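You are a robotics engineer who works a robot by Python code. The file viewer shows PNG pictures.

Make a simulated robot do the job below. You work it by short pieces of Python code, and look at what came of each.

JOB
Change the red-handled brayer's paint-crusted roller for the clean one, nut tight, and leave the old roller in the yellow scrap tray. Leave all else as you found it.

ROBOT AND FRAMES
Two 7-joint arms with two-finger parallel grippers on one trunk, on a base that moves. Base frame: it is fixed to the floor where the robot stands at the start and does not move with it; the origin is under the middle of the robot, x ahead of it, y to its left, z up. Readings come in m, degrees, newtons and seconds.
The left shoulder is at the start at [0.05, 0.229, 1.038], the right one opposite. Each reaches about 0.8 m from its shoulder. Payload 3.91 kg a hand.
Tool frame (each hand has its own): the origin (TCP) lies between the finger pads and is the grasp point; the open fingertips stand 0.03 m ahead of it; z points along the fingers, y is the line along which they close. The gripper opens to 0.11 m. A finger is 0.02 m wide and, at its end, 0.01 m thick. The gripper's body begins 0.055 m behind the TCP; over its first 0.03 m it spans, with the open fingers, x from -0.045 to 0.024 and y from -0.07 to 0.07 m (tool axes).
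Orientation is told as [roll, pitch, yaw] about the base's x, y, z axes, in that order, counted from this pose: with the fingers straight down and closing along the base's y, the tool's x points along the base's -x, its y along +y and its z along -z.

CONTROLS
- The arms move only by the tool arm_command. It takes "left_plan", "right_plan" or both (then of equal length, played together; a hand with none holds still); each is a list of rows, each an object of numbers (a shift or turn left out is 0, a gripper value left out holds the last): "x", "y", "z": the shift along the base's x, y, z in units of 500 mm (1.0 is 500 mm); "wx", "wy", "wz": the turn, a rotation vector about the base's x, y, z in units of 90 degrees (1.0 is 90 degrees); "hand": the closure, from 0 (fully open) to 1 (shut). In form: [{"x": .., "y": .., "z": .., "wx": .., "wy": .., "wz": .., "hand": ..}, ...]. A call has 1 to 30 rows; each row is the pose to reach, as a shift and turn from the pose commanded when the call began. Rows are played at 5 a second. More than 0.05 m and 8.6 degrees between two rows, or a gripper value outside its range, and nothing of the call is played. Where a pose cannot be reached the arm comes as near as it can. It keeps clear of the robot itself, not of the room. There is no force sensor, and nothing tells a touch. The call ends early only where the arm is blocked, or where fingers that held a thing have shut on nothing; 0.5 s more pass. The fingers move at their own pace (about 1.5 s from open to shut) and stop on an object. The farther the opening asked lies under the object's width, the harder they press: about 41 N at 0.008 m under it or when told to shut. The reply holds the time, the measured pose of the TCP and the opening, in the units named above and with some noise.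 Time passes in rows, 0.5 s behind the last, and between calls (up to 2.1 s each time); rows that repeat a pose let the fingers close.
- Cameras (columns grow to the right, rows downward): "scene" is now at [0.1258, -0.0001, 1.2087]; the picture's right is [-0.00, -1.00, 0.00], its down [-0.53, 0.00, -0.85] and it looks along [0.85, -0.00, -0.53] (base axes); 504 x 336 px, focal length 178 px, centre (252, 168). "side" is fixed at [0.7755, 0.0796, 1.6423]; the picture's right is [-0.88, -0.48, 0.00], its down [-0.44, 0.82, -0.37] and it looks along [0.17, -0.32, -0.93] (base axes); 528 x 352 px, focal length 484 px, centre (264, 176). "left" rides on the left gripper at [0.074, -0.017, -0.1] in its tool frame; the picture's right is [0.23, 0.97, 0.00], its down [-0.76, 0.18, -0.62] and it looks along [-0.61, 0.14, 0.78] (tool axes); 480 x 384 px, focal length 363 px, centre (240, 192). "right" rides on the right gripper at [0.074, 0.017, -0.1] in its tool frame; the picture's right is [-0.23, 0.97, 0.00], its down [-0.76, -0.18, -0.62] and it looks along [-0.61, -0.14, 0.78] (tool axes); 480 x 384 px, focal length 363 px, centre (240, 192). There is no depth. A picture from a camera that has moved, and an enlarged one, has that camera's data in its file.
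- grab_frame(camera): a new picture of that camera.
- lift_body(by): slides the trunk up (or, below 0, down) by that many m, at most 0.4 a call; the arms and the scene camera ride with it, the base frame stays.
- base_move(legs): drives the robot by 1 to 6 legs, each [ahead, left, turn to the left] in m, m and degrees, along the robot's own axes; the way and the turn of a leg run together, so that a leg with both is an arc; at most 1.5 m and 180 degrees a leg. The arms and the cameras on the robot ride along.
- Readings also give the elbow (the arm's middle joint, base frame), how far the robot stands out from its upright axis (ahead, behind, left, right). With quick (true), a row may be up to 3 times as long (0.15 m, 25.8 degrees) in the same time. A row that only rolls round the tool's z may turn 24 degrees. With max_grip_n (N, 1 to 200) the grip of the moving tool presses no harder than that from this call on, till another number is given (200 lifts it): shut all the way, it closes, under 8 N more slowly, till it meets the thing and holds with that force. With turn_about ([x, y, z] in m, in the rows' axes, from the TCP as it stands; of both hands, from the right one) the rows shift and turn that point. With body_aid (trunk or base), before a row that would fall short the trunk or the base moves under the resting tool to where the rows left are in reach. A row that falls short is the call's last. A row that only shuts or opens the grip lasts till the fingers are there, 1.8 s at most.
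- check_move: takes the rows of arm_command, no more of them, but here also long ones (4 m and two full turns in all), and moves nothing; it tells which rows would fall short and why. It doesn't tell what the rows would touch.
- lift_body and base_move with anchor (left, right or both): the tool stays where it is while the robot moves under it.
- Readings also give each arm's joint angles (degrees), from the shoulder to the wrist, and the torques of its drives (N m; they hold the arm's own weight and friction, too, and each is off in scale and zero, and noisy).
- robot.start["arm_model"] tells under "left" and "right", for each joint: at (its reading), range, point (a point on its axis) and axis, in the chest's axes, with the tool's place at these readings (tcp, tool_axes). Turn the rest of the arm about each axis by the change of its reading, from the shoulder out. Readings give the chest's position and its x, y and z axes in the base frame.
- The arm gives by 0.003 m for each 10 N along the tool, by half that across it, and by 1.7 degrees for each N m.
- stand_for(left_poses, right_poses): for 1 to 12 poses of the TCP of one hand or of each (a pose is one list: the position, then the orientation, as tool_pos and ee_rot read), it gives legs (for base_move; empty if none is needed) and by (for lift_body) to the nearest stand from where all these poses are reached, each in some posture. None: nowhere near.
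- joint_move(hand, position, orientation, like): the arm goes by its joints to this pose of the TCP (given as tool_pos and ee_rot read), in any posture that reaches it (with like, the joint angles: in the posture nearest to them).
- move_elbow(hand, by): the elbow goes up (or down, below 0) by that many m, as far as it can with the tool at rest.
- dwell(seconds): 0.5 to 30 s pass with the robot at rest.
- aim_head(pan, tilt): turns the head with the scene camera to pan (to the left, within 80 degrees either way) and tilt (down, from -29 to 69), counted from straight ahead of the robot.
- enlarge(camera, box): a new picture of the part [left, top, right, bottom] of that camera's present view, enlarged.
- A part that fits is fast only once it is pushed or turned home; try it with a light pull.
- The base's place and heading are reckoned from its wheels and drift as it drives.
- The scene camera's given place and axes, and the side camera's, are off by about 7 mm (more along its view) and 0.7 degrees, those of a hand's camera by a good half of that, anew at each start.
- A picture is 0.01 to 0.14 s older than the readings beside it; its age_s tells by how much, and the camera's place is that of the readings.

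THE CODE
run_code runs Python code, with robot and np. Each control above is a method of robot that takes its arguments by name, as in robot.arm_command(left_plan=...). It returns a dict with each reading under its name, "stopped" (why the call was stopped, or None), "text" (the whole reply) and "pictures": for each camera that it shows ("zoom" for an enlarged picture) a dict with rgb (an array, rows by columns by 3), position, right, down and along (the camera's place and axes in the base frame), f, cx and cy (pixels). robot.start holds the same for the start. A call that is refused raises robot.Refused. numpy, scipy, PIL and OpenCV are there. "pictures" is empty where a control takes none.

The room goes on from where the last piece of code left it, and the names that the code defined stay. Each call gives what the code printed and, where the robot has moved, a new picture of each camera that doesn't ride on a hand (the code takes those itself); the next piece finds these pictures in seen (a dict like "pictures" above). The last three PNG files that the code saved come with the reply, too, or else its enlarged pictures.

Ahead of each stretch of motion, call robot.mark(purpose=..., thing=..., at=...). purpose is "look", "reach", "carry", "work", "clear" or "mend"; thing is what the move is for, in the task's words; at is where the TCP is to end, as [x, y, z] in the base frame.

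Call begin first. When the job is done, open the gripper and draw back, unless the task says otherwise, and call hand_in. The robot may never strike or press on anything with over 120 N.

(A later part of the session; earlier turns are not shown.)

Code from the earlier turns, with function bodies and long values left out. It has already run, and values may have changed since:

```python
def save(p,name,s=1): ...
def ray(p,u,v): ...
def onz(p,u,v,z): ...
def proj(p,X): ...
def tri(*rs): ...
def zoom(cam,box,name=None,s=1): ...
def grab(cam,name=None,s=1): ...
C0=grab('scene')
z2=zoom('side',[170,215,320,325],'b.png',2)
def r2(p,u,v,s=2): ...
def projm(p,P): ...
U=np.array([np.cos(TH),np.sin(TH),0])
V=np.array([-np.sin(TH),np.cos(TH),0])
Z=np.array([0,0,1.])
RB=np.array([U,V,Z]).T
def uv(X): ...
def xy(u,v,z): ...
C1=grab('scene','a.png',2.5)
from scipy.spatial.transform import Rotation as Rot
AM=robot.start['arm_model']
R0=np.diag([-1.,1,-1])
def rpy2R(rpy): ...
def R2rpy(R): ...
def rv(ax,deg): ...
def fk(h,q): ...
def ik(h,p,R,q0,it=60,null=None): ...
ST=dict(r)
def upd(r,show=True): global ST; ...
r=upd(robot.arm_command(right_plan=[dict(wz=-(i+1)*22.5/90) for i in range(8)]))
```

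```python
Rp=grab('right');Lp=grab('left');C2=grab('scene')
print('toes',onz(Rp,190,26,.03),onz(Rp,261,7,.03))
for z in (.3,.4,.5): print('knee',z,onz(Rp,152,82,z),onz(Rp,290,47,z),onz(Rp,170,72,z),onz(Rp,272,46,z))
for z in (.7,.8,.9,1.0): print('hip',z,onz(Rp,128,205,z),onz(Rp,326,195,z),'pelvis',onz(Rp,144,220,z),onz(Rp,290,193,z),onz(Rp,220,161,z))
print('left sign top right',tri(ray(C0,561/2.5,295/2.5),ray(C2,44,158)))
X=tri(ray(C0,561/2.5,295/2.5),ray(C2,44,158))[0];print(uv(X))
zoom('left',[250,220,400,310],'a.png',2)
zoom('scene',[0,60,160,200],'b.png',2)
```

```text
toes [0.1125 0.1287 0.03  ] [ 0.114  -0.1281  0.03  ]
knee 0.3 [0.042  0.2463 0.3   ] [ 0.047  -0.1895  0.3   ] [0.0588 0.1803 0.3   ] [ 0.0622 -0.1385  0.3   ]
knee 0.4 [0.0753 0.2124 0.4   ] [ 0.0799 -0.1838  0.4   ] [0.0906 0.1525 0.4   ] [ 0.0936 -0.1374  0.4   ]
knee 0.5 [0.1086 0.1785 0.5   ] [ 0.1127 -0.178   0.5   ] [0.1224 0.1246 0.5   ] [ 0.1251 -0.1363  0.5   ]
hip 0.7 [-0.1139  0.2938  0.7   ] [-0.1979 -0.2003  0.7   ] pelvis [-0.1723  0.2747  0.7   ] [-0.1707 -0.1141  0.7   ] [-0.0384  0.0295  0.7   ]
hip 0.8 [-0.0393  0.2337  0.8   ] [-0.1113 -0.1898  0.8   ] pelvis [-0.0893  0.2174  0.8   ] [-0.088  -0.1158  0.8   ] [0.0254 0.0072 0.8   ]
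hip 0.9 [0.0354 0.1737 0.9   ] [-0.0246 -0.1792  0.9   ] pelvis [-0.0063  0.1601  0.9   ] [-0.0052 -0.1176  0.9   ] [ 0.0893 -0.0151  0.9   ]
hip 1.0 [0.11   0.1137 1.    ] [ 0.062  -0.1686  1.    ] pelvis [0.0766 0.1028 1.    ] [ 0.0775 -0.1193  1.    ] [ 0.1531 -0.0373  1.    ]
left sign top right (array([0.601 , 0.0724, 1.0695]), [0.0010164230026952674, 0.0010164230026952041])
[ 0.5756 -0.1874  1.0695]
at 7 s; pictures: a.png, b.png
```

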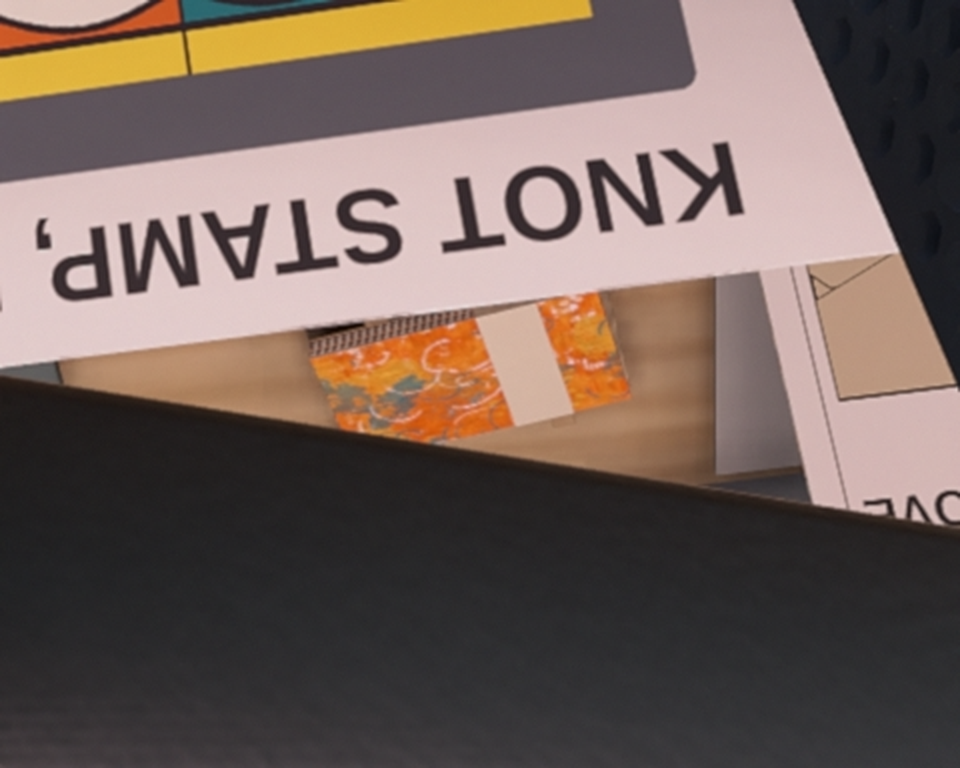

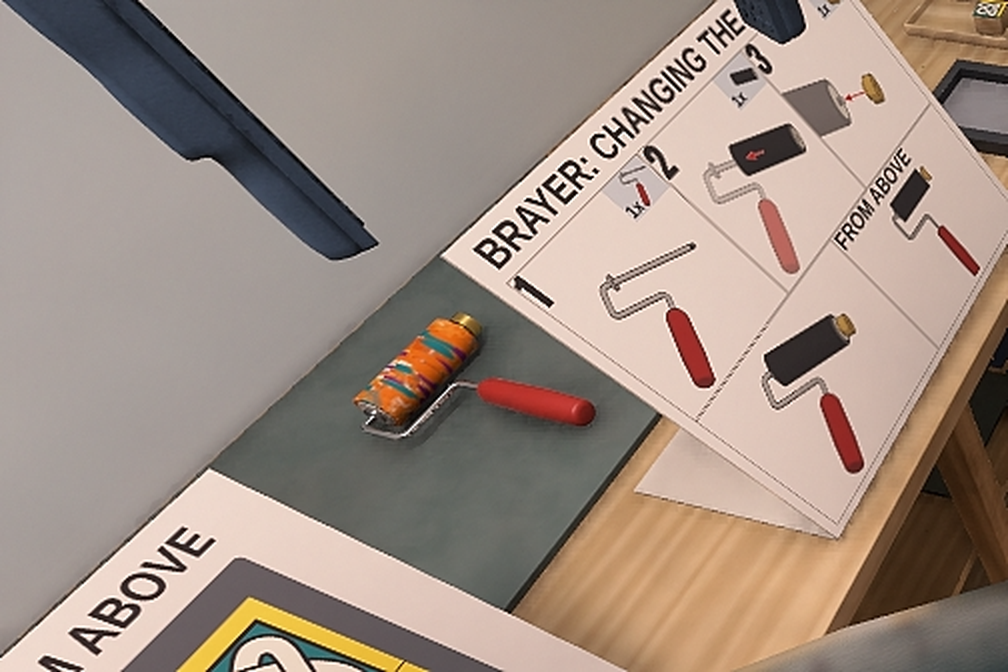

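```python
def leg_to(u,v,hd):
    x0,y0,h0=ST['robot x, y, heading']; X=xy(u,v,0); d=X-np.array([x0,y0,0]); th=hd-h0
    a=rv(Z,-(h0+th/2))@d/np.sinc(np.radians(th)/2/np.pi)
    return [float(a[0]),float(a[1]),float(th)]
robot.mark(purpose='reach',thing='red-handled brayer',at=list(xy(.52,-.32,1.227)))
L=leg_to(.195,-.47,24.9);print(L)
r=upd(robot.base_move(legs=[L]))
r=upd(robot.aim_head(pan=15,tilt=40),False)
C3=grab('scene','a.png',2.5);L3=grab('left','b.png',1.5);R3=grab('right','c.png',1.5)
```

```text
[0.28967269941702234, -0.41841662310945194, 24.799999999999997]
t 15.2 stopped stopped in leg 1: the robot was blocked (the scanner: something stands in the base's way); the commanded pose is now the measured one
left [0.5861, -0.0702, 1.2283] uv [ 0.5021 -0.3104  1.2283] [0.0, 0.0, 22.8] w 0.1102 q [91.6, 41.4, -61.4, 125.6, 109.4, -112.9, 88.5] elb [ 0.4888 -0.0396  1.295 ]
right [0.7004, -0.3023, 1.3007] uv [ 0.508  -0.5691  1.3007] [-0.1, -0.1, -157.3] w 0.1098 q [142.7, 33.8, -108.7, 111.6, -45.6, 88.0, 69.7] elb [ 0.3826 -0.8403  1.4855]
base [0.35, -0.3306, 22.6] chest uv [ 0.1789 -0.4473  1.2779] out [0.436, 0.295, 0.49, 0.451]
at 17 s; pictures: scene, side, a.png, b.png, c.png
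```

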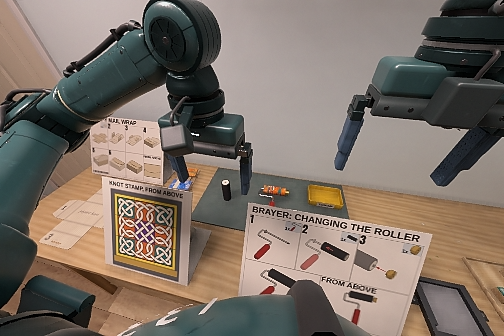

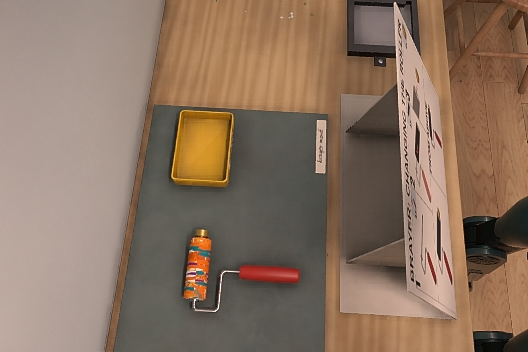

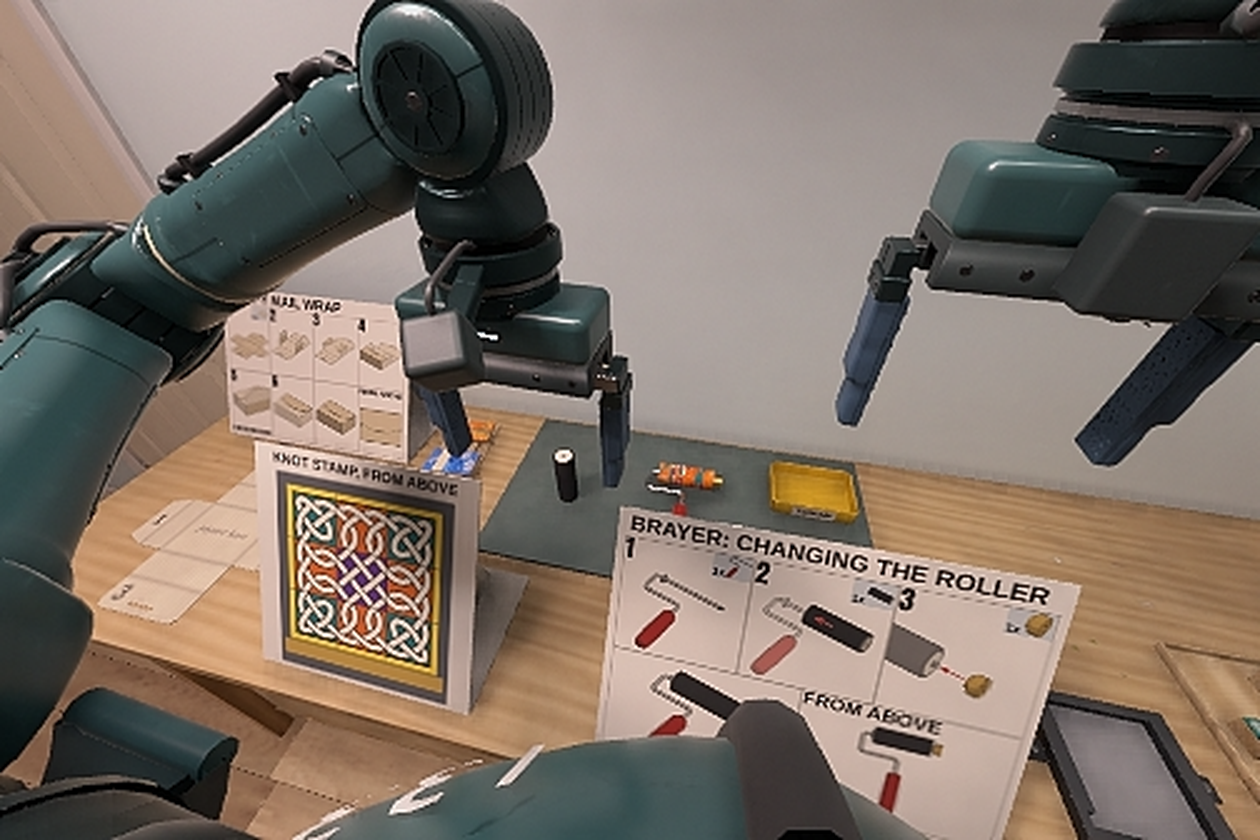

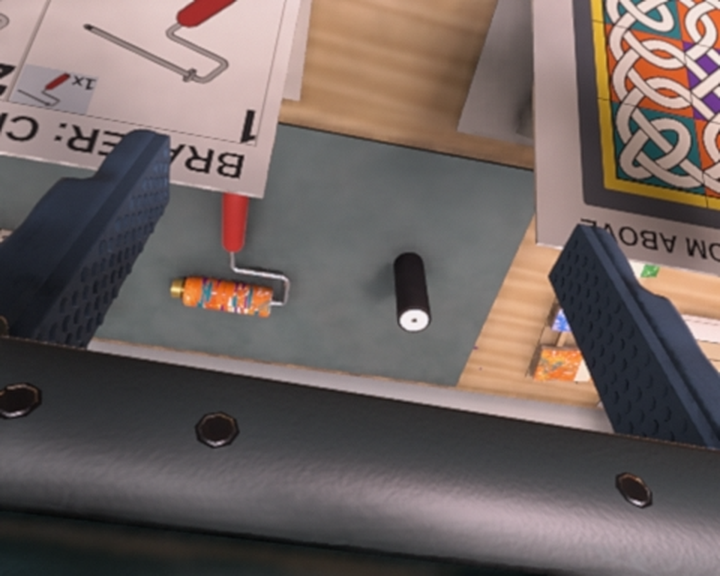

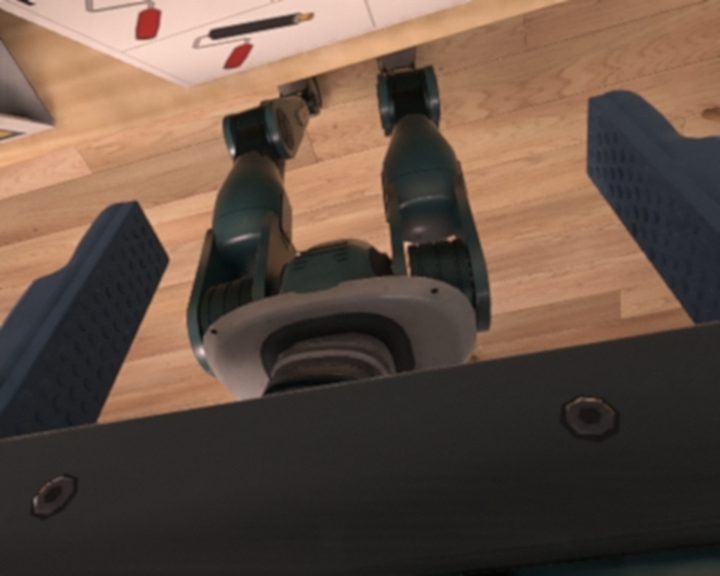

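```python
za=zoom('scene',[212,165,296,221],'a.png',2)
zb=zoom('left',[105,120,215,220],'b.png',2)
zc=zoom('left',[235,160,315,230],'c.png',2)
```

```text
at 17 s; pictures: a.png, b.png, c.png
```

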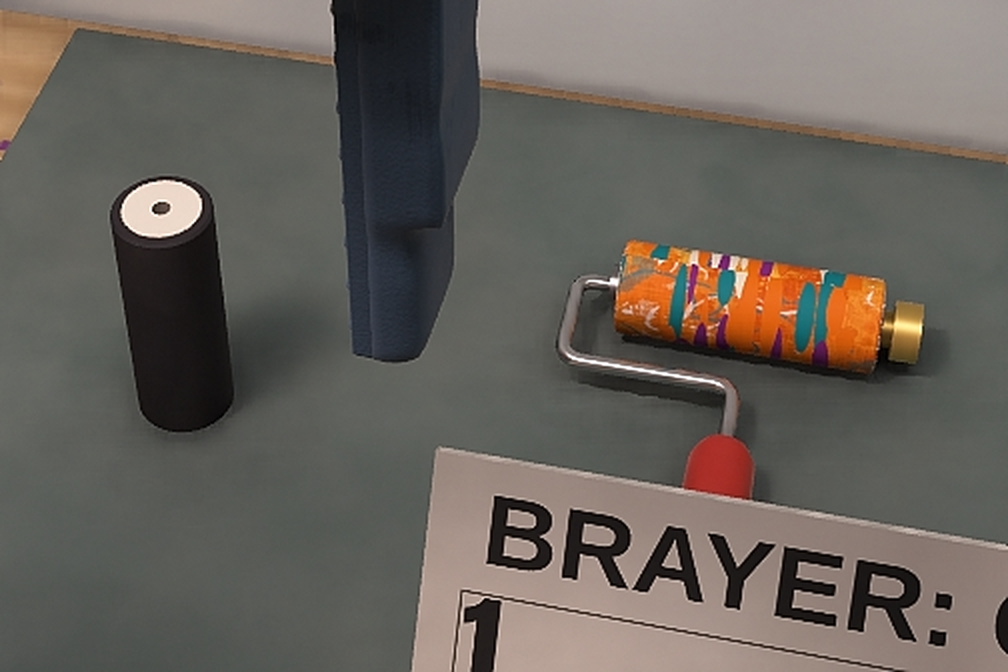

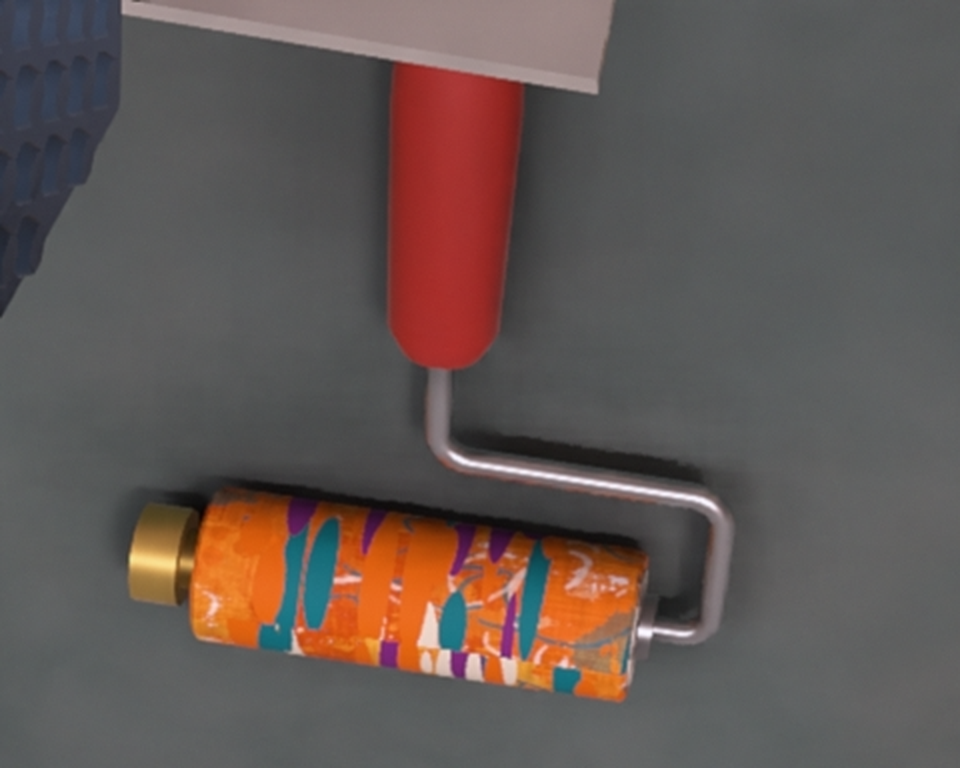

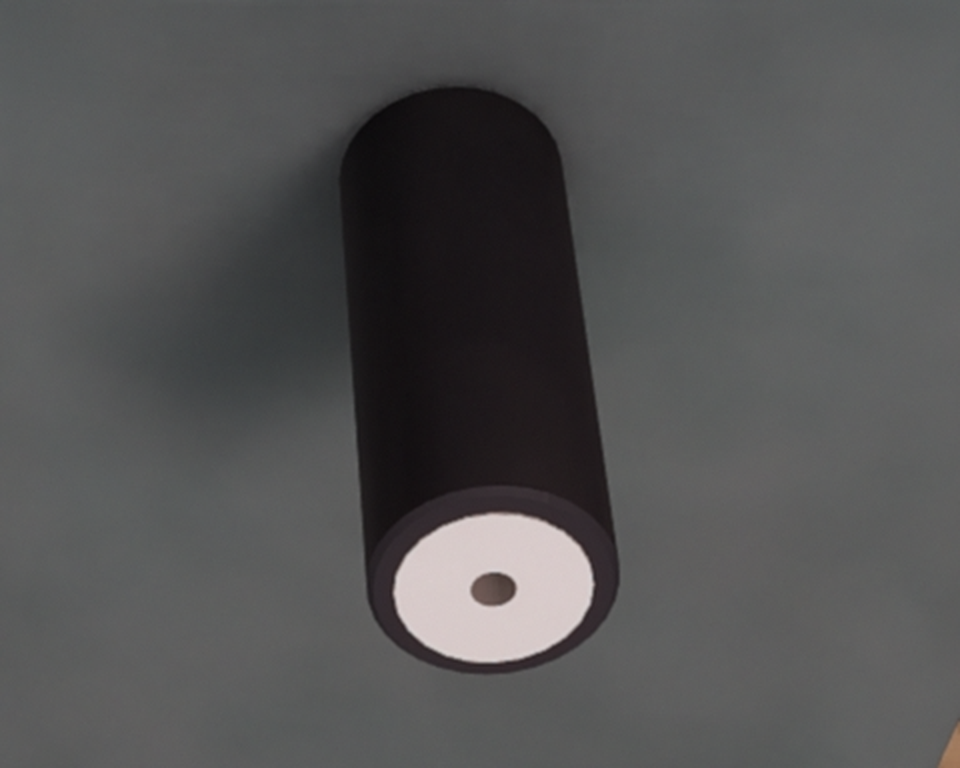

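```python
def T(*rs):
    X,e=tri(*rs); return uv(X),np.round(e,4)
def oz(p,u,v,z): return uv(onz(p,u/2,v/2,z))
print('roller top',T(r2(za,161,208),r2(zc,493,589)), oz(za,161,208,.932),oz(zc,493,589,.932))
print('roller foot',oz(za,186,398,.814),oz(zc,451,175,.814))
print('nut',T(r2(za,906,333),r2(zb,160,553)),oz(za,906,333,.834),oz(zb,160,553,.834),'side',oz(z2,252,116,.834))
print('bend',T(r2(za,729,388),r2(zb,444,452)),oz(za,729,388,.832),oz(zb,444,452,.832),'side',oz(z2,390,364,.832))
print('bend2',T(r2(za,568,356),r2(zb,715,503)),oz(za,568,356,.832),oz(zb,715,503,.832),'side',oz(z2,348,606,.832))
print('bend3',T(r2(za,580,283),r2(zb,707,632)),oz(za,580,283,.834),oz(zb,707,632,.834),'side',oz(z2,205,599,.834))
print('sign TL',T(r2(za,438,447),r2(zb,598,94)))
print('side: handle',oz(z2,492,366,.831),oz(z2,877,390,.829),'roller ends',oz(z2,207,535,.834),oz(z2,247,152,.834),'nut ends',oz(z2,251,138,.834),oz(z2,254,98,.834))
def size(p,npx,X): return npx/2/p['f']*((X-p['position'])@p['along'])
Xr=onz(zc,493/2,589/2,.932)
print('roller dia',size(zc,252,Xr),'bore',size(zc,46,Xr))
Xn=onz(z2,126,58,.834); print('nut dia',size(z2,86,Xn),'wire',size(z2,21,xy(.81,-.36,.83)),'handle',size(z2,101,xy(.74,-.39,.83)),size(z2,90,xy(.74,-.39,.83)),'old',size(z2,138,xy(.85,-.39,.83)))
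zoom('side',[185,222,220,246],'a.png',2)
zoom('scene',[295,175,355,215],'b.png',2)
```

```text
roller top (array([ 0.7941, -0.1977,  0.9037]), array([0.0018, 0.0018])) [ 0.7695 -0.2104  0.932 ] [ 0.7677 -0.2057  0.932 ]
roller foot [ 0.7863 -0.2024  0.814 ] [ 0.7844 -0.1989  0.814 ]
nut (array([ 0.8713, -0.4632,  0.8195]), array([0.0024, 0.0024])) [ 0.8609 -0.463   0.834 ] [ 0.8556 -0.4582  0.834 ] side [ 0.8569 -0.4596  0.834 ]
bend (array([ 0.8321, -0.4002,  0.8156]), array([0.0027, 0.0027])) [ 0.8211 -0.4018  0.832 ] [ 0.816  -0.3967  0.832 ] side [ 0.8139 -0.3963  0.832 ]
bend2 (array([ 0.8361, -0.3378,  0.8136]), array([0.0025, 0.0025])) [ 0.8231 -0.3412  0.832 ] [ 0.8187 -0.3364  0.832 ] side [ 0.8188 -0.3347  0.832 ]
bend3 (array([ 0.8765, -0.3352,  0.8123]), array([0.0021, 0.0021])) [ 0.8588 -0.3388  0.834 ] [ 0.8551 -0.3341  0.834 ] side [ 0.8549 -0.3339  0.834 ]
sign TL (array([ 0.5864, -0.3507,  1.0629]), array([0.0023, 0.0023]))
side: handle [ 0.7873 -0.3977  0.831 ] [ 0.6866 -0.3982  0.829 ] roller ends [ 0.8562 -0.3497  0.834 ] [ 0.8571 -0.4497  0.834 ] nut ends [ 0.8565 -0.4536  0.834 ] [ 0.8569 -0.4646  0.834 ]
roller dia 0.03358707228411722 bore 0.006130973512180127
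nut dia 0.023064354250102836 wire 0.005402880246245339 handle 0.026289706879000337 0.023426471476336936 old 0.036034773059201726
at 17 s; pictures: a.png, b.png
```

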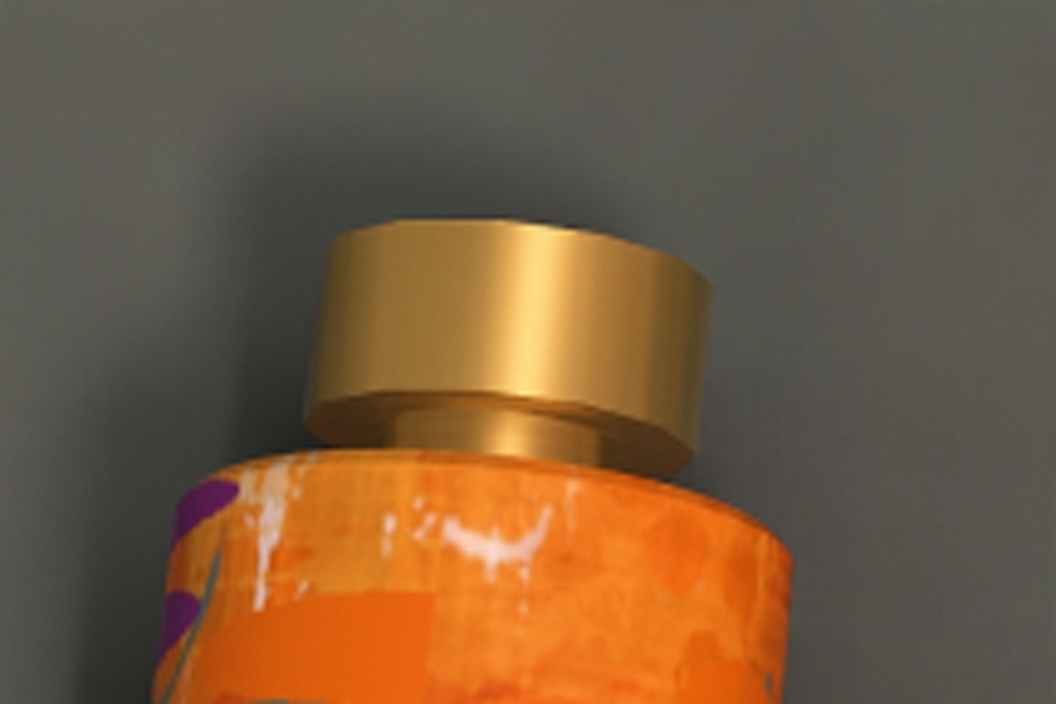

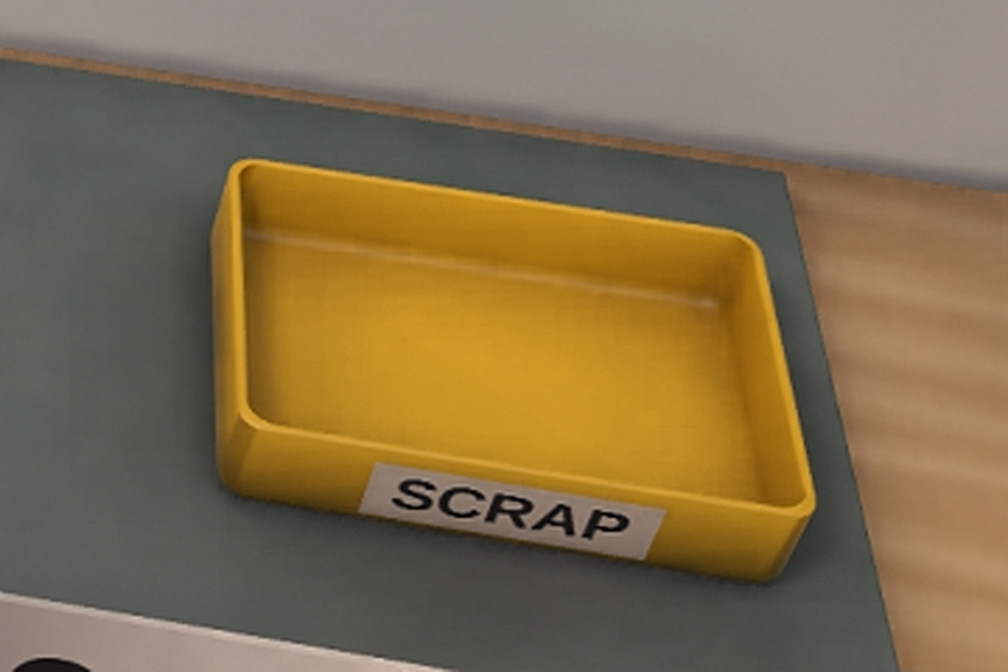

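```python
def chest():
    return np.array(ST['chest position']),np.array(ST['chest axes']).T
def chest_at(u,v,hrel,z=1.278): return xy(u,v,z),rv(Z,24.9+hrel)
def Rzy(z,y):
    z=np.array(z,float);z/=np.linalg.norm(z);y=np.array(y,float);y=y-z*(y@z);y/=np.linalg.norm(y);return np.array([np.cross(y,z),y,z]).T
SG=[]
for v0,v1 in((-.768,-.347),(-.187,.112)):
    for v in np.linspace(v0,v1,40):
        for s in np.linspace(0,1,25): SG.append(xy(.424+s*.156,v,.812+s*.26))
for v in(-.43,-.685,-.128,.052):
    for s in np.linspace(0,1,20): SG.append(xy(.61-.06*s,v,.812+s*.21))
SG=np.array(SG)
def segd(a,b,P=SG):
    t=np.clip((P-a)@(b-a)/((b-a)@(b-a)),0,1); return np.linalg.norm(P-a-t[:,None]*(b-a),axis=1).min()
def clear(h,q,ch):
    c,Rc=ch; t,R,pts,_=fk(h,q); W=pts@Rc.T+c; t=Rc@t+c; R=Rc@R
    cam=t+R@np.array([.08,.017*(1 if h=='right' else -1),-.11])
    return dict(up=segd(W[1],W[3])-.05,fore=segd(W[3],W[5])-.045,hand=segd(W[5],t-.08*R[:,2])-.045,body=segd(t+R@np.array([-.01,.05,-.08]),t+R@np.array([-.01,-.05,-.08]))-.04,cam=segd(cam,cam+1e-3)-.035),uv(W[3])
def sols(h,p,R,ch,n=40,seed=0):
    c,Rc=ch; rg=np.array(AM[h]['range']); rs=np.random.RandomState(seed); out=[]
    for i in range(n):
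        q,e=ik(h,Rc.T@(p-c),Rc.T@R,rs.uniform(rg[:,0],rg[:,1]))
        if e<1e-3: out.append(q)
    return out
def show(h,p,R,ch,n=40,k=8):
    S=sols(h,p,R,ch,n); S.sort(key=lambda q:fk(h,q)[2][3][2])
    if not S: print('  none')
    for q in [S[i] for i in sorted(set(np.linspace(0,len(S)-1,k).astype(int)))] if S else []:
        c,e=clear(h,q,ch); print('  ',np.round(q),'elb',np.round(e,2),{k:round(float(v),3) for k,v in c.items()})
print(ST['chest axes'])
for al in(0,12,24):
    a=np.radians(al); R=Rzy(U*np.sin(a)-Z*np.cos(a),V); p=xy(.755,-.397,.828)-.017*R[:,2]
    print(al); show('left',p,R,chest())
for u in(.8,.88,.93,.98,1.03):
  for v in(-.62,-.2):
    s=robot.stand_for(right_poses=[[*xy(u,v,.9),0,0,115]]); print(u,v,s['text'].replace('\n',' '))
```

```text
[[0.922, 0.3873, 0.0], [-0.3873, 0.922, 0.0], [0.0, 0.0, 1.0]]
0
   [ 51.  -9. -24.  31.  13. -81.  23.] elb [ 0.48 -0.29  1.1 ] {'up': 0.064, 'fore': -0.026, 'hand': 0.129, 'body': 0.14, 'cam': 0.068}
   [  49.  -17.    6.   31.  164.   81. -166.] elb [ 0.47 -0.32  1.1 ] {'up': 0.061, 'fore': -0.041, 'hand': 0.129, 'body': 0.14, 'cam': 0.068}
   [ 50. -18.   9.  31. -19. -81.  13.] elb [ 0.47 -0.32  1.1 ] {'up': 0.061, 'fore': -0.039, 'hand': 0.129, 'body': 0.14, 'cam': 0.068}
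   [ 50. -19.  13.  31. -22. -81.  12.] elb [ 0.47 -0.33  1.1 ] {'up': 0.061, 'fore': -0.039, 'hand': 0.129, 'body': 0.14, 'cam': 0.068}
   [  55.   -4.  -47.   31. -144.   79. -151.] elb [ 0.49 -0.27  1.11] {'up': 0.072, 'fore': -0.011, 'hand': 0.129, 'body': 0.14, 'cam': 0.068}
   [ 60.  -1. -69.  31.  57. -74.  33.] elb [ 0.51 -0.25  1.13] {'up': 0.064, 'fore': 0.003, 'hand': 0.129, 'body': 0.14, 'cam': 0.068}
   [  70.   -1. -110.   31.  -84.   63. -144.] elb [ 0.53 -0.26  1.17] {'up': 0.079, 'fore': 0.021, 'hand': 0.129, 'body': 0.14, 'cam': 0.068}
   [  78.   -7. -147.   31.  -43.   54. -149.] elb [ 0.53 -0.28  1.2 ] {'up': 0.101, 'fore': 0.031, 'hand': 0.129, 'body': 0.14, 'cam': 0.068}
12
   [ 37.  -9. -18.  53.  -1. -80.  23.] elb [ 0.43 -0.28  1.05] {'up': 0.078, 'fore': -0.035, 'hand': 0.093, 'body': 0.121, 'cam': 0.04}
   [  36.  -17.   -2.   53.  164.   79. -166.] elb [ 0.42 -0.32  1.05] {'up': 0.077, 'fore': -0.044, 'hand': 0.094, 'body': 0.121, 'cam': 0.04}
   [ 36. -20.   4.  53. -21. -78.  11.] elb [ 0.42 -0.33  1.05] {'up': 0.079, 'fore': -0.04, 'hand': 0.093, 'body': 0.121, 'cam': 0.04}
   [ 36. -21.   6.  53. -23. -77.  10.] elb [ 0.42 -0.34  1.05] {'up': 0.08, 'fore': -0.041, 'hand': 0.093, 'body': 0.121, 'cam': 0.04}
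   [  43.    1.  -43.   53. -158.   78. -145.] elb [ 0.46 -0.24  1.06] {'up': 0.06, 'fore': -0.009, 'hand': 0.094, 'body': 0.121, 'cam': 0.04}
   [ 55.   8. -72.  53.  46. -70.  48.] elb [ 0.49 -0.2   1.1 ] {'up': 0.042, 'fore': 0.006, 'hand': 0.093, 'body': 0.12, 'cam': 0.04}
   [  74.    7. -116.   53.  -98.   52. -123.] elb [ 0.53 -0.21  1.19] {'up': 0.074, 'fore': 0.023, 'hand': 0.093, 'body': 0.12, 'cam': 0.04}
   [  85.   -3. -147.   53.  -66.   37. -126.] elb [ 0.54 -0.26  1.24] {'up': 0.132, 'fore': 0.031, 'hand': 0.093, 'body': 0.12, 'cam': 0.04}
24
   [ 26. -14. -11.  65. -14. -71.  19.] elb [ 0.39 -0.3   1.02] {'up': 0.096, 'fore': -0.043, 'hand': 0.061, 'body': 0.1, 'cam': 0.015}
   [  26.  -16.   -8.   65.  163.   70. -163.] elb [ 0.38 -0.31  1.02] {'up': 0.096, 'fore': -0.042, 'hand': 0.061, 'body': 0.1, 'cam': 0.015}
   [ 26. -20.  -0.  65. -23. -69.  12.] elb [ 0.38 -0.33  1.02] {'up': 0.1, 'fore': -0.042, 'hand': 0.061, 'body': 0.1, 'cam': 0.015}
   [ 26. -22.   2.  65. -25. -68.  10.] elb [ 0.38 -0.34  1.03] {'up': 0.103, 'fore': -0.039, 'hand': 0.061, 'body': 0.1, 'cam': 0.015}
   [  39.    7.  -50.   65. -164.   71. -135.] elb [ 0.44 -0.21  1.04] {'up': 0.056, 'fore': -0.011, 'hand': 0.061, 'body': 0.1, 'cam': 0.015}
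   [ 42.  10. -57.  65.  21. -69.  49.] elb [ 0.45 -0.19  1.06] {'up': 0.051, 'fore': -0.006, 'hand': 0.061, 'body': 0.1, 'cam': 0.014}
   [  59.   14.  -89.   65. -138.   60. -114.] elb [ 0.5  -0.17  1.12] {'up': 0.043, 'fore': 0.001, 'hand': 0.061, 'body': 0.1, 'cam': 0.015}
   [  87.   -1. -147.   65. -101.   31.  -91.] elb [ 0.55 -0.25  1.24] {'up': 0.136, 'fore': 0.008, 'hand': 0.061, 'body': 0.1, 'cam': 0.015}
0.8 -0.62 legs: [[0.0, 0.075, 0.0], [0.0, 0.0, 30.0]] by: -0.1
0.8 -0.2 legs: [[0.0, 0.075, 0.0], [0.0, 0.0, 60.0]] by: -0.2
0.88 -0.62 legs: [[0.0, 0.075, 0.0], [0.0, 0.0, 60.0]] by: -0.2
0.88 -0.2 legs: [[0.0, 0.075, 0.0], [0.0, 0.0, 90.0]] by: -0.2
0.93 -0.62 legs: [[0.0, 0.075, 0.0], [0.0, 0.0, 60.0]] by: -0.2
0.93 -0.2 legs: [[0.0, 0.075, 0.0], [0.0, 0.0, 90.0]] by: -0.2
0.98 -0.62 legs: None by: None
0.98 -0.2 legs: None by: None
1.03 -0.62 legs: None by: None
1.03 -0.2 legs: None by: None
at 17 s; pictures: scene, side
```

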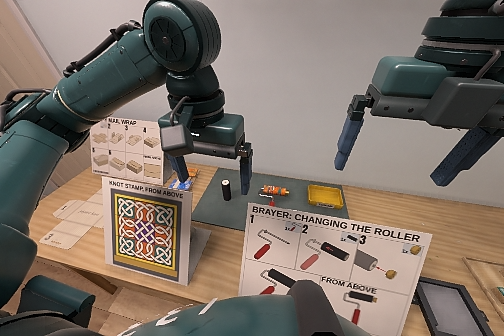

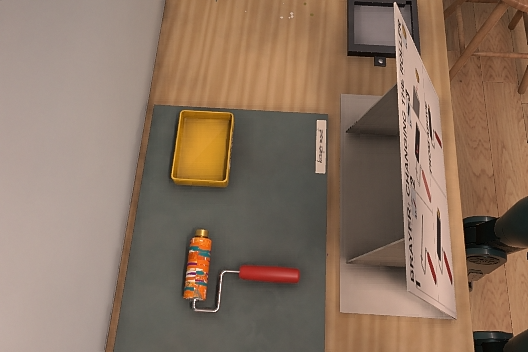

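```python
for st in((.18,-.39,-20),(.18,-.39,-30)):
  for al in(0,10):
    a=np.radians(al); R=Rzy(U*np.sin(a)-Z*np.cos(a),V); p=xy(.752,-.397,.828)-.017*R[:,2]
    print(st,al); show('left',p,R,chest_at(*st),k=6)
for st in((.18,-.40,35),(.18,-.40,50)):
    ch=chest_at(*st)
    print(st,'tray'); R=Rzy(.6*V-.8*Z+.1*U,U); show('right',xy(.87,-.63,.84)-.012*R[:,2],R,ch,k=5)
    print(st,'clean'); R=Rzy(-Z,U); show('right',xy(.785,-.2,.905),R,ch,k=5)
    print(st,'nut'); R=Rzy(-Z,U); show('right',xy(.78,-.45,.85),R,ch,k=5)
```

```text
(0.18, -0.39, -20) 0
   [ 35.   1. -10.  60.   7. -94.  28.] elb [ 0.49 -0.26  1.03] {'up': 0.042, 'fore': 0.001, 'hand': 0.126, 'body': 0.137, 'cam': 0.065}
   [ 36.   7. -22.  60.  19. -92.  35.] elb [ 0.5  -0.23  1.04] {'up': 0.016, 'fore': 0.017, 'hand': 0.126, 'body': 0.137, 'cam': 0.065}
   [  37.  -18.   25.   60.  152.   90. -171.] elb [ 0.46 -0.34  1.05] {'up': 0.045, 'fore': -0.039, 'hand': 0.126, 'body': 0.137, 'cam': 0.065}
   [  41.   15.  -40.   60. -145.   88. -136.] elb [ 0.53 -0.2   1.06] {'up': -0.009, 'fore': -0.009, 'hand': 0.126, 'body': 0.137, 'cam': 0.065}
   [  78.   22. -120.   60.  -82.   55. -121.] elb [ 0.61 -0.2   1.21] {'up': 0.087, 'fore': 0.076, 'hand': 0.126, 'body': 0.137, 'cam': 0.065}
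   [  87.   13. -145.   60.  -57.   43. -127.] elb [ 0.61 -0.24  1.25] {'up': 0.134, 'fore': 0.08, 'hand': 0.126, 'body': 0.137, 'cam': 0.065}
(0.18, -0.39, -20) 10
   [ 27.  -1.  -8.  71.  -2. -89.  28.] elb [ 0.45 -0.26  1.01] {'up': 0.055, 'fore': -0.012, 'hand': 0.097, 'body': 0.121, 'cam': 0.041}
   [  27.  -14.   10.   71.  161.   86. -165.] elb [ 0.43 -0.31  1.02] {'up': 0.059, 'fore': -0.041, 'hand': 0.097, 'body': 0.121, 'cam': 0.041}
   [ 29. -20.  19.  71. -28. -84.   9.] elb [ 0.42 -0.34  1.03] {'up': 0.065, 'fore': -0.041, 'hand': 0.097, 'body': 0.121, 'cam': 0.041}
   [  34.   16.  -37.   71. -156.   85. -133.] elb [ 0.5  -0.18  1.04] {'up': -0.001, 'fore': -0.009, 'hand': 0.097, 'body': 0.121, 'cam': 0.041}
   [ 52.  27. -72.  71.  49. -73.  63.] elb [ 0.56 -0.15  1.11] {'up': -0.011, 'fore': -0.022, 'hand': 0.097, 'body': 0.121, 'cam': 0.041}
   [  90.   14. -146.   71.  -79.   35. -104.] elb [ 0.61 -0.23  1.26] {'up': 0.146, 'fore': 0.063, 'hand': 0.097, 'body': 0.121, 'cam': 0.041}
(0.18, -0.39, -30) 0
   [ 25.   7.   0.  73.   6. -99.  28.] elb [ 0.49 -0.26  1.01] {'up': 0.037, 'fore': 0.003, 'hand': 0.126, 'body': 0.137, 'cam': 0.065}
   [ 27.  19. -17.  73.  24. -96.  40.] elb [ 0.52 -0.21  1.02] {'up': -0.012, 'fore': -0.008, 'hand': 0.126, 'body': 0.137, 'cam': 0.065}
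   [ 35. -20.  42.  73. -36. -91.  -0.] elb [ 0.45 -0.39  1.04] {'up': 0.046, 'fore': -0.043, 'hand': 0.126, 'body': 0.137, 'cam': 0.065}
   [ 50.  40. -70.  73.  63. -75.  61.] elb [ 0.6  -0.15  1.12] {'up': 0.005, 'fore': 0.009, 'hand': 0.126, 'body': 0.137, 'cam': 0.065}
   [  90.   30. -144.   73.  111.  -40.   64.] elb [ 0.65 -0.23  1.26] {'up': 0.147, 'fore': 0.097, 'hand': 0.126, 'body': 0.137, 'cam': 0.065}
   [ 91. -15. 147.  73.  65.  37. 165.] elb [ 0.56 -0.43  1.27] {'up': 0.147, 'fore': 0.066, 'hand': 0.126, 'body': 0.137, 'cam': 0.065}
(0.18, -0.39, -30) 10
   [ 19.   5.   1.  82.  -1. -93.  28.] elb [ 0.45 -0.25  0.99] {'up': 0.046, 'fore': -0.008, 'hand': 0.097, 'body': 0.121, 'cam': 0.041}
   [  23.  -14.   24.   82.  157.   88. -171.] elb [ 0.42 -0.34  1.01] {'up': 0.053, 'fore': -0.043, 'hand': 0.097, 'body': 0.121, 'cam': 0.041}
   [ 26. -19.  31.  82. -29. -86.   4.] elb [ 0.42 -0.37  1.02] {'up': 0.062, 'fore': -0.041, 'hand': 0.097, 'body': 0.121, 'cam': 0.041}
   [ 38.  39. -56.  82.  44. -77.  66.] elb [ 0.57 -0.14  1.09] {'up': -0.031, 'fore': -0.032, 'hand': 0.097, 'body': 0.121, 'cam': 0.041}
   [ 92. -21. 145.  82.  85.  28. 149.] elb [ 0.54 -0.45  1.27] {'up': 0.152, 'fore': 0.041, 'hand': 0.097, 'body': 0.121, 'cam': 0.041}
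   [ 92. -20. 147.  82.  84.  26. 150.] elb [ 0.54 -0.45  1.27] {'up': 0.155, 'fore': 0.043, 'hand': 0.097, 'body': 0.121, 'cam': 0.041}
(0.18, -0.4, 35) tray
   [ 31.  40.  39.  29.  43. -86.  67.] elb [ 0.58 -0.65  1.09] {'up': -0.034, 'fore': -0.03, 'hand': 0.224, 'body': 0.178, 'cam': 0.271}
   [ 26.  48.   6.  29.  78. -77.  71.] elb [ 0.57 -0.69  1.1 ] {'up': -0.02, 'fore': -0.02, 'hand': 0.224, 'body': 0.178, 'cam': 0.271}
   [ 52.  34. 104.  29. -34. -87.  48.] elb [ 0.62 -0.6   1.12] {'up': 0.013, 'fore': 0.018, 'hand': 0.224, 'body': 0.178, 'cam': 0.271}
   [  37.   60.  -61.   29.  -42.   64. -113.] elb [ 0.59 -0.71  1.15] {'up': 0.028, 'fore': 0.027, 'hand': 0.224, 'body': 0.178, 'cam': 0.271}
   [  65.   57. -147.   29.   28.   62. -130.] elb [ 0.62 -0.68  1.19] {'up': 0.072, 'fore': 0.071, 'hand': 0.224, 'body': 0.178, 'cam': 0.271}
(0.18, -0.4, 35) clean
   [ 54.  -5.   1.  37.  -4. -91. 128.] elb [ 0.55 -0.39  1.11] {'up': -0.001, 'fore': -0.008, 'hand': 0.16, 'body': 0.139, 'cam': 0.194}
   [  55.    1.  -19.   37. -164.   90.  -45.] elb [ 0.57 -0.41  1.11] {'up': -0.007, 'fore': -0.004, 'hand': 0.16, 'body': 0.139, 'cam': 0.194}
   [ 56. -14.  32.  37. 146.  88. -61.] elb [ 0.53 -0.35  1.12] {'up': 0.024, 'fore': 0.007, 'hand': 0.16, 'body': 0.139, 'cam': 0.194}
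   [ 63.  11. -60.  37.  56. -82. 146.] elb [ 0.61 -0.44  1.15] {'up': 0.029, 'fore': 0.034, 'hand': 0.16, 'body': 0.139, 'cam': 0.194}
   [ 86. -16. 143.  37.  44.  58. -64.] elb [ 0.56 -0.33  1.24] {'up': 0.124, 'fore': 0.102, 'hand': 0.16, 'body': 0.139, 'cam': 0.194}
(0.18, -0.4, 35) nut
   [  22.    8.   19.   77.   -0. -101.  104.] elb [ 0.49 -0.52  1.  ] {'up': -0.009, 'fore': -0.043, 'hand': 0.152, 'body': 0.111, 'cam': 0.193}
   [  20.   24.   -1.   77. -157.   98.  -59.] elb [ 0.52 -0.6   1.02] {'up': -0.024, 'fore': -0.04, 'hand': 0.152, 'body': 0.111, 'cam': 0.193}
   [ 39. -13.  55.  77. -38. -92.  78.] elb [ 0.48 -0.4   1.05] {'up': 0.019, 'fore': -0.04, 'hand': 0.152, 'body': 0.111, 'cam': 0.193}
   [  40.   53.  -57.   77. -116.   74.  -35.] elb [ 0.6  -0.67  1.13] {'up': 0.01, 'fore': 0.015, 'hand': 0.152, 'body': 0.111, 'cam': 0.193}
   [  93.   44. -147.   77.  -70.   38.  -33.] elb [ 0.66 -0.6   1.27] {'up': 0.152, 'fore': 0.118, 'hand': 0.152, 'body': 0.111, 'cam': 0.193}
(0.18, -0.4, 50) tray
   [  18.   41.   83.   37. -159.   96. -122.] elb [ 0.6  -0.6   1.07] {'up': -0.037, 'fore': -0.024, 'hand': 0.224, 'body': 0.178, 'cam': 0.271}
   [ 33.  43. 108.  37. -16. -96.  46.] elb [ 0.63 -0.57  1.09] {'up': -0.001, 'fore': 0.011, 'hand': 0.224, 'body': 0.178, 'cam': 0.271}
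   [  53.   53.  146.   37.  111.   85. -147.] elb [ 0.67 -0.57  1.16] {'up': 0.063, 'fore': 0.078, 'hand': 0.224, 'body': 0.178, 'cam': 0.271}
   [ -9.  74. -34.  37. 162. -60.  58.] elb [ 0.61 -0.7   1.18] {'up': 0.063, 'fore': 0.061, 'hand': 0.224, 'body': 0.178, 'cam': 0.271}
   [  53.   74. -147.   37.   43.   64. -142.] elb [ 0.66 -0.65  1.21] {'up': 0.1, 'fore': 0.103, 'hand': 0.224, 'body': 0.178, 'cam': 0.271}
(0.18, -0.4, 50) clean
   [  39.    2.   19.   65.  -11. -103.  122.] elb [ 0.53 -0.36  1.05] {'up': -0.022, 'fore': -0.036, 'hand': 0.16, 'body': 0.139, 'cam': 0.194}
   [  37.   17.   -6.   65. -163.  102.  -42.] elb [ 0.58 -0.42  1.05] {'up': -0.048, 'fore': -0.033, 'hand': 0.16, 'body': 0.139, 'cam': 0.194}
   [ 41.  29. -27.  65.  39. -96. 149.] elb [ 0.62 -0.45  1.08] {'up': -0.017, 'fore': -0.003, 'hand': 0.16, 'body': 0.139, 'cam': 0.194}
   [ 54.  40. -60.  65.  64. -83. 159.] elb [ 0.66 -0.47  1.14] {'up': 0.049, 'fore': 0.064, 'hand': 0.16, 'body': 0.139, 'cam': 0.194}
   [  94.   -9.  141.   65. -121.  -48.   98.] elb [ 0.56 -0.25  1.29] {'up': 0.174, 'fore': 0.109, 'hand': 0.16, 'body': 0.139, 'cam': 0.194}
(0.18, -0.4, 50) nut
   [   8.   15.   35.   89.    8. -104.  105.] elb [ 0.49 -0.52  0.99] {'up': -0.019, 'fore': -0.041, 'hand': 0.152, 'body': 0.111, 'cam': 0.193}
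   [ 32.  -5.  66.  89. -31. -97.  73.] elb [ 0.49 -0.37  1.02] {'up': -0.0, 'fore': -0.04, 'hand': 0.152, 'body': 0.111, 'cam': 0.193}
   [  -4.   41.   10.   89. -138.   91.  -48.] elb [ 0.55 -0.64  1.05] {'up': -0.035, 'fore': -0.041, 'hand': 0.152, 'body': 0.111, 'cam': 0.193}
   [ 41.  78. -78.  89.  80. -54. 153.] elb [ 0.65 -0.66  1.22] {'up': 0.109, 'fore': 0.1, 'hand': 0.152, 'body': 0.111, 'cam': 0.193}
   [  96.   72. -147.   89.  -86.   39.  -26.] elb [ 0.68 -0.61  1.27] {'up': 0.153, 'fore': 0.126, 'hand': 0.152, 'body': 0.111, 'cam': 0.193}
at 17 s; pictures: none, as the robot has not moved
```

```python
from scipy.spatial.transform import Slerp
from scipy.interpolate import PchipInterpolator
CMD={}
def meas(h): return np.array(ST[h+'_tool_pos']),rpy2R(ST[h+'_ee_rot'])
def sync(*hs):
    for h in hs or('left','right'): CMD[h]=meas(h)
def cl(w): return float(np.clip(1-w/.11,0,1))
def ang(Ra,Rb): return np.degrees(np.linalg.norm(Rot.from_matrix(Rb@Ra.T).as_rotvec()))
def path(h,wps,dp=.04,da=8.,n=None):
    P=np.array([CMD[h][0]]+[w[0] for w in wps]); Rs=[CMD[h][1]]+[w[1] for w in wps]
    seg=[max(np.linalg.norm(P[i+1]-P[i])/dp,ang(Rs[i],Rs[i+1])/da,1e-3) for i in range(len(wps))]
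    s=np.r_[0,np.cumsum(seg)]; f=PchipInterpolator(s,P@RB); sl=Slerp(s,Rot.from_matrix(Rs))
    m=n or int(np.ceil(s[-1]))
    while True:
        x=np.arange(1,m+1)/m; x=x-.3*np.sin(2*np.pi*x)/2/np.pi; ts=np.clip(x*s[-1],0,s[-1])
        out=[(RB@f(t),sl(t).as_matrix()) for t in ts]; al=[CMD[h]]+out
        if n or all(np.linalg.norm(al[i+1][0]-al[i][0])<min(.049,dp*1.35) and ang(al[i][1],al[i+1][1])<8.5 for i in range(m)): return out
        m+=1
def rows(h,poses,w=None):
    p0,Rc=CMD[h]; out=[]
    for i,(p,R) in enumerate(poses):
        d=(p-p0)/.5; a=np.degrees(Rot.from_matrix(R@Rc.T).as_rotvec())/90
        row=dict(x=float(d[0]),y=float(d[1]),z=float(d[2]),wx=float(a[0]),wy=float(a[1]),wz=float(a[2]))
        wi=w[i] if isinstance(w,(list,tuple)) else w
        if wi is not None: row['hand']=cl(wi)
        out.append(row)
    return out
def report(h):
    p,R=meas(h); q=ST[h+'_joint angles']
    print(f"t {ST['t']} {h} stop={ST['stopped']} uv",uv(p),'err mm',np.round(1e3*(p-CMD[h][0]),1),'deg',round(ang(R,CMD[h][1]),2),'w',ST[h+'_gripper_width'])
    print('   q',q,'tau',ST[h+'_joint torques'],'elb',np.round(uv(ST[h+'_elbow']),3),'chest z',ST['chest position'][2],{k:round(float(v),3) for k,v in clear(h,q,chest())[0].items()})
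def play(h,poses,w=None,quiet=False,**kw):
    r=robot.arm_command(**{h+'_plan':rows(h,poses,w)},**kw); upd(r,False); CMD[h]=poses[-1]
    if not quiet or r['stopped']: report(h)
    if r['stopped'] or 'short' in r['text']: print(r['text']); sync(h)
    return r
def go(h,wps,w=None,dp=.04,da=8.,n=None,**kw): return play(h,path(h,wps,dp,da,n),w,**kw)
def chk(h,wps,dp=.04,da=8.):
    ps=path(h,wps,dp,da); t=robot.check_move(**{h+'_plan':rows(h,ps)})['text']; print(len(ps),'rows:',t); return t
a=np.radians(5); RG=Rzy(U*np.sin(a)-Z*np.cos(a),V)
pre=xy(.75,-.397,1.0)
robot.mark(purpose='reach',thing='red-handled brayer',at=list(pre))
r=upd(robot.base_move(legs=[leg_to(.174,-.405,24.9-25)])); sync()
wps=[(xy(.70,-.40,1.17),RG),(pre,RG)]
chk('left',wps)
```

```text
t 18.7 stopped None
left [0.649, -0.147, 1.2266] uv [ 0.5268 -0.4066  1.2266] [-0.1, 0.0, 0.0] w 0.1102 q [91.6, 41.4, -61.4, 125.6, 109.4, -112.9, 88.5] elb [ 0.6177 -0.1459  1.2945]
right [0.6633, -0.4037, 1.2995] uv [ 0.4317 -0.6454  1.2995] [-0.2, -0.2, 179.7] w 0.1098 q [142.7, 33.8, -108.7, 111.6, -45.6, 88.0, 69.7] elb [ 0.2084 -0.8466  1.4892]
base [0.3297, -0.2951, -0.1] chest uv [ 0.1743 -0.4047  1.2771] out [0.436, 0.295, 0.49, 0.451]
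9 rows: every row is in reach
at 19 s; pictures: scene, side
```

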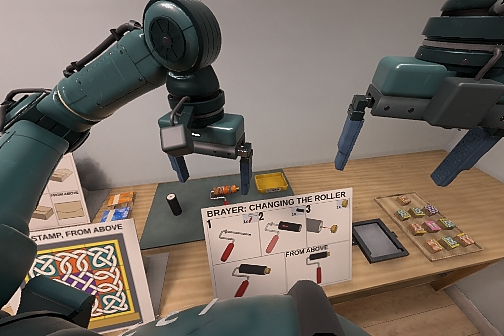

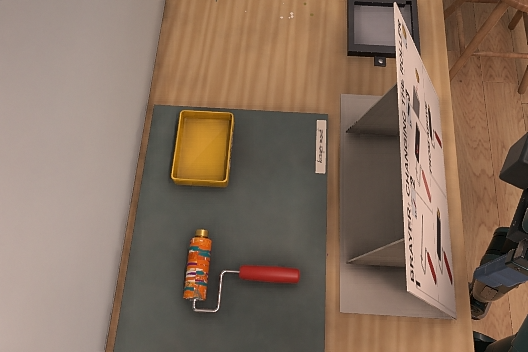

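```python
def zat(cam,X,half,name=None,s=2):
    p=grab(cam); c=proj(p,X); H,W=p['rgb'].shape[:2]; hh=half*H/W
    cx=np.clip(c[0],half,W-half); cy=np.clip(c[1],hh,H-hh)
    return zoom(cam,[int(round(cx-half)),int(round(cy-hh)),int(round(cx+half)),int(round(cy+hh))],name,s)
L4=zat('left',xy(.82,-.39,.83),55,'a.png')
L4c=zat('left',xy(.785,-.2,.87),45)
go('left',wps,w=.06)
L5=grab('left','b.png',2)
```

```text
t 21.0 left stop=None uv [ 0.7498 -0.3969  1.0008] err mm [-0.2  0.   0.8] deg 0.14 w 0.0597
   q [78.6, 45.7, -89.3, 89.3, 77.4, -80.7, 69.7] tau [13.11, 0.45, 5.71, 0.95, 0.18, 0.0, 0.06] elb [ 0.61  -0.125  1.232] chest z 1.2773 {'up': 0.113, 'fore': 0.116, 'hand': 0.119, 'body': 0.134, 'cam': 0.052}
at 21 s; pictures: scene, side, a.png, b.png
```

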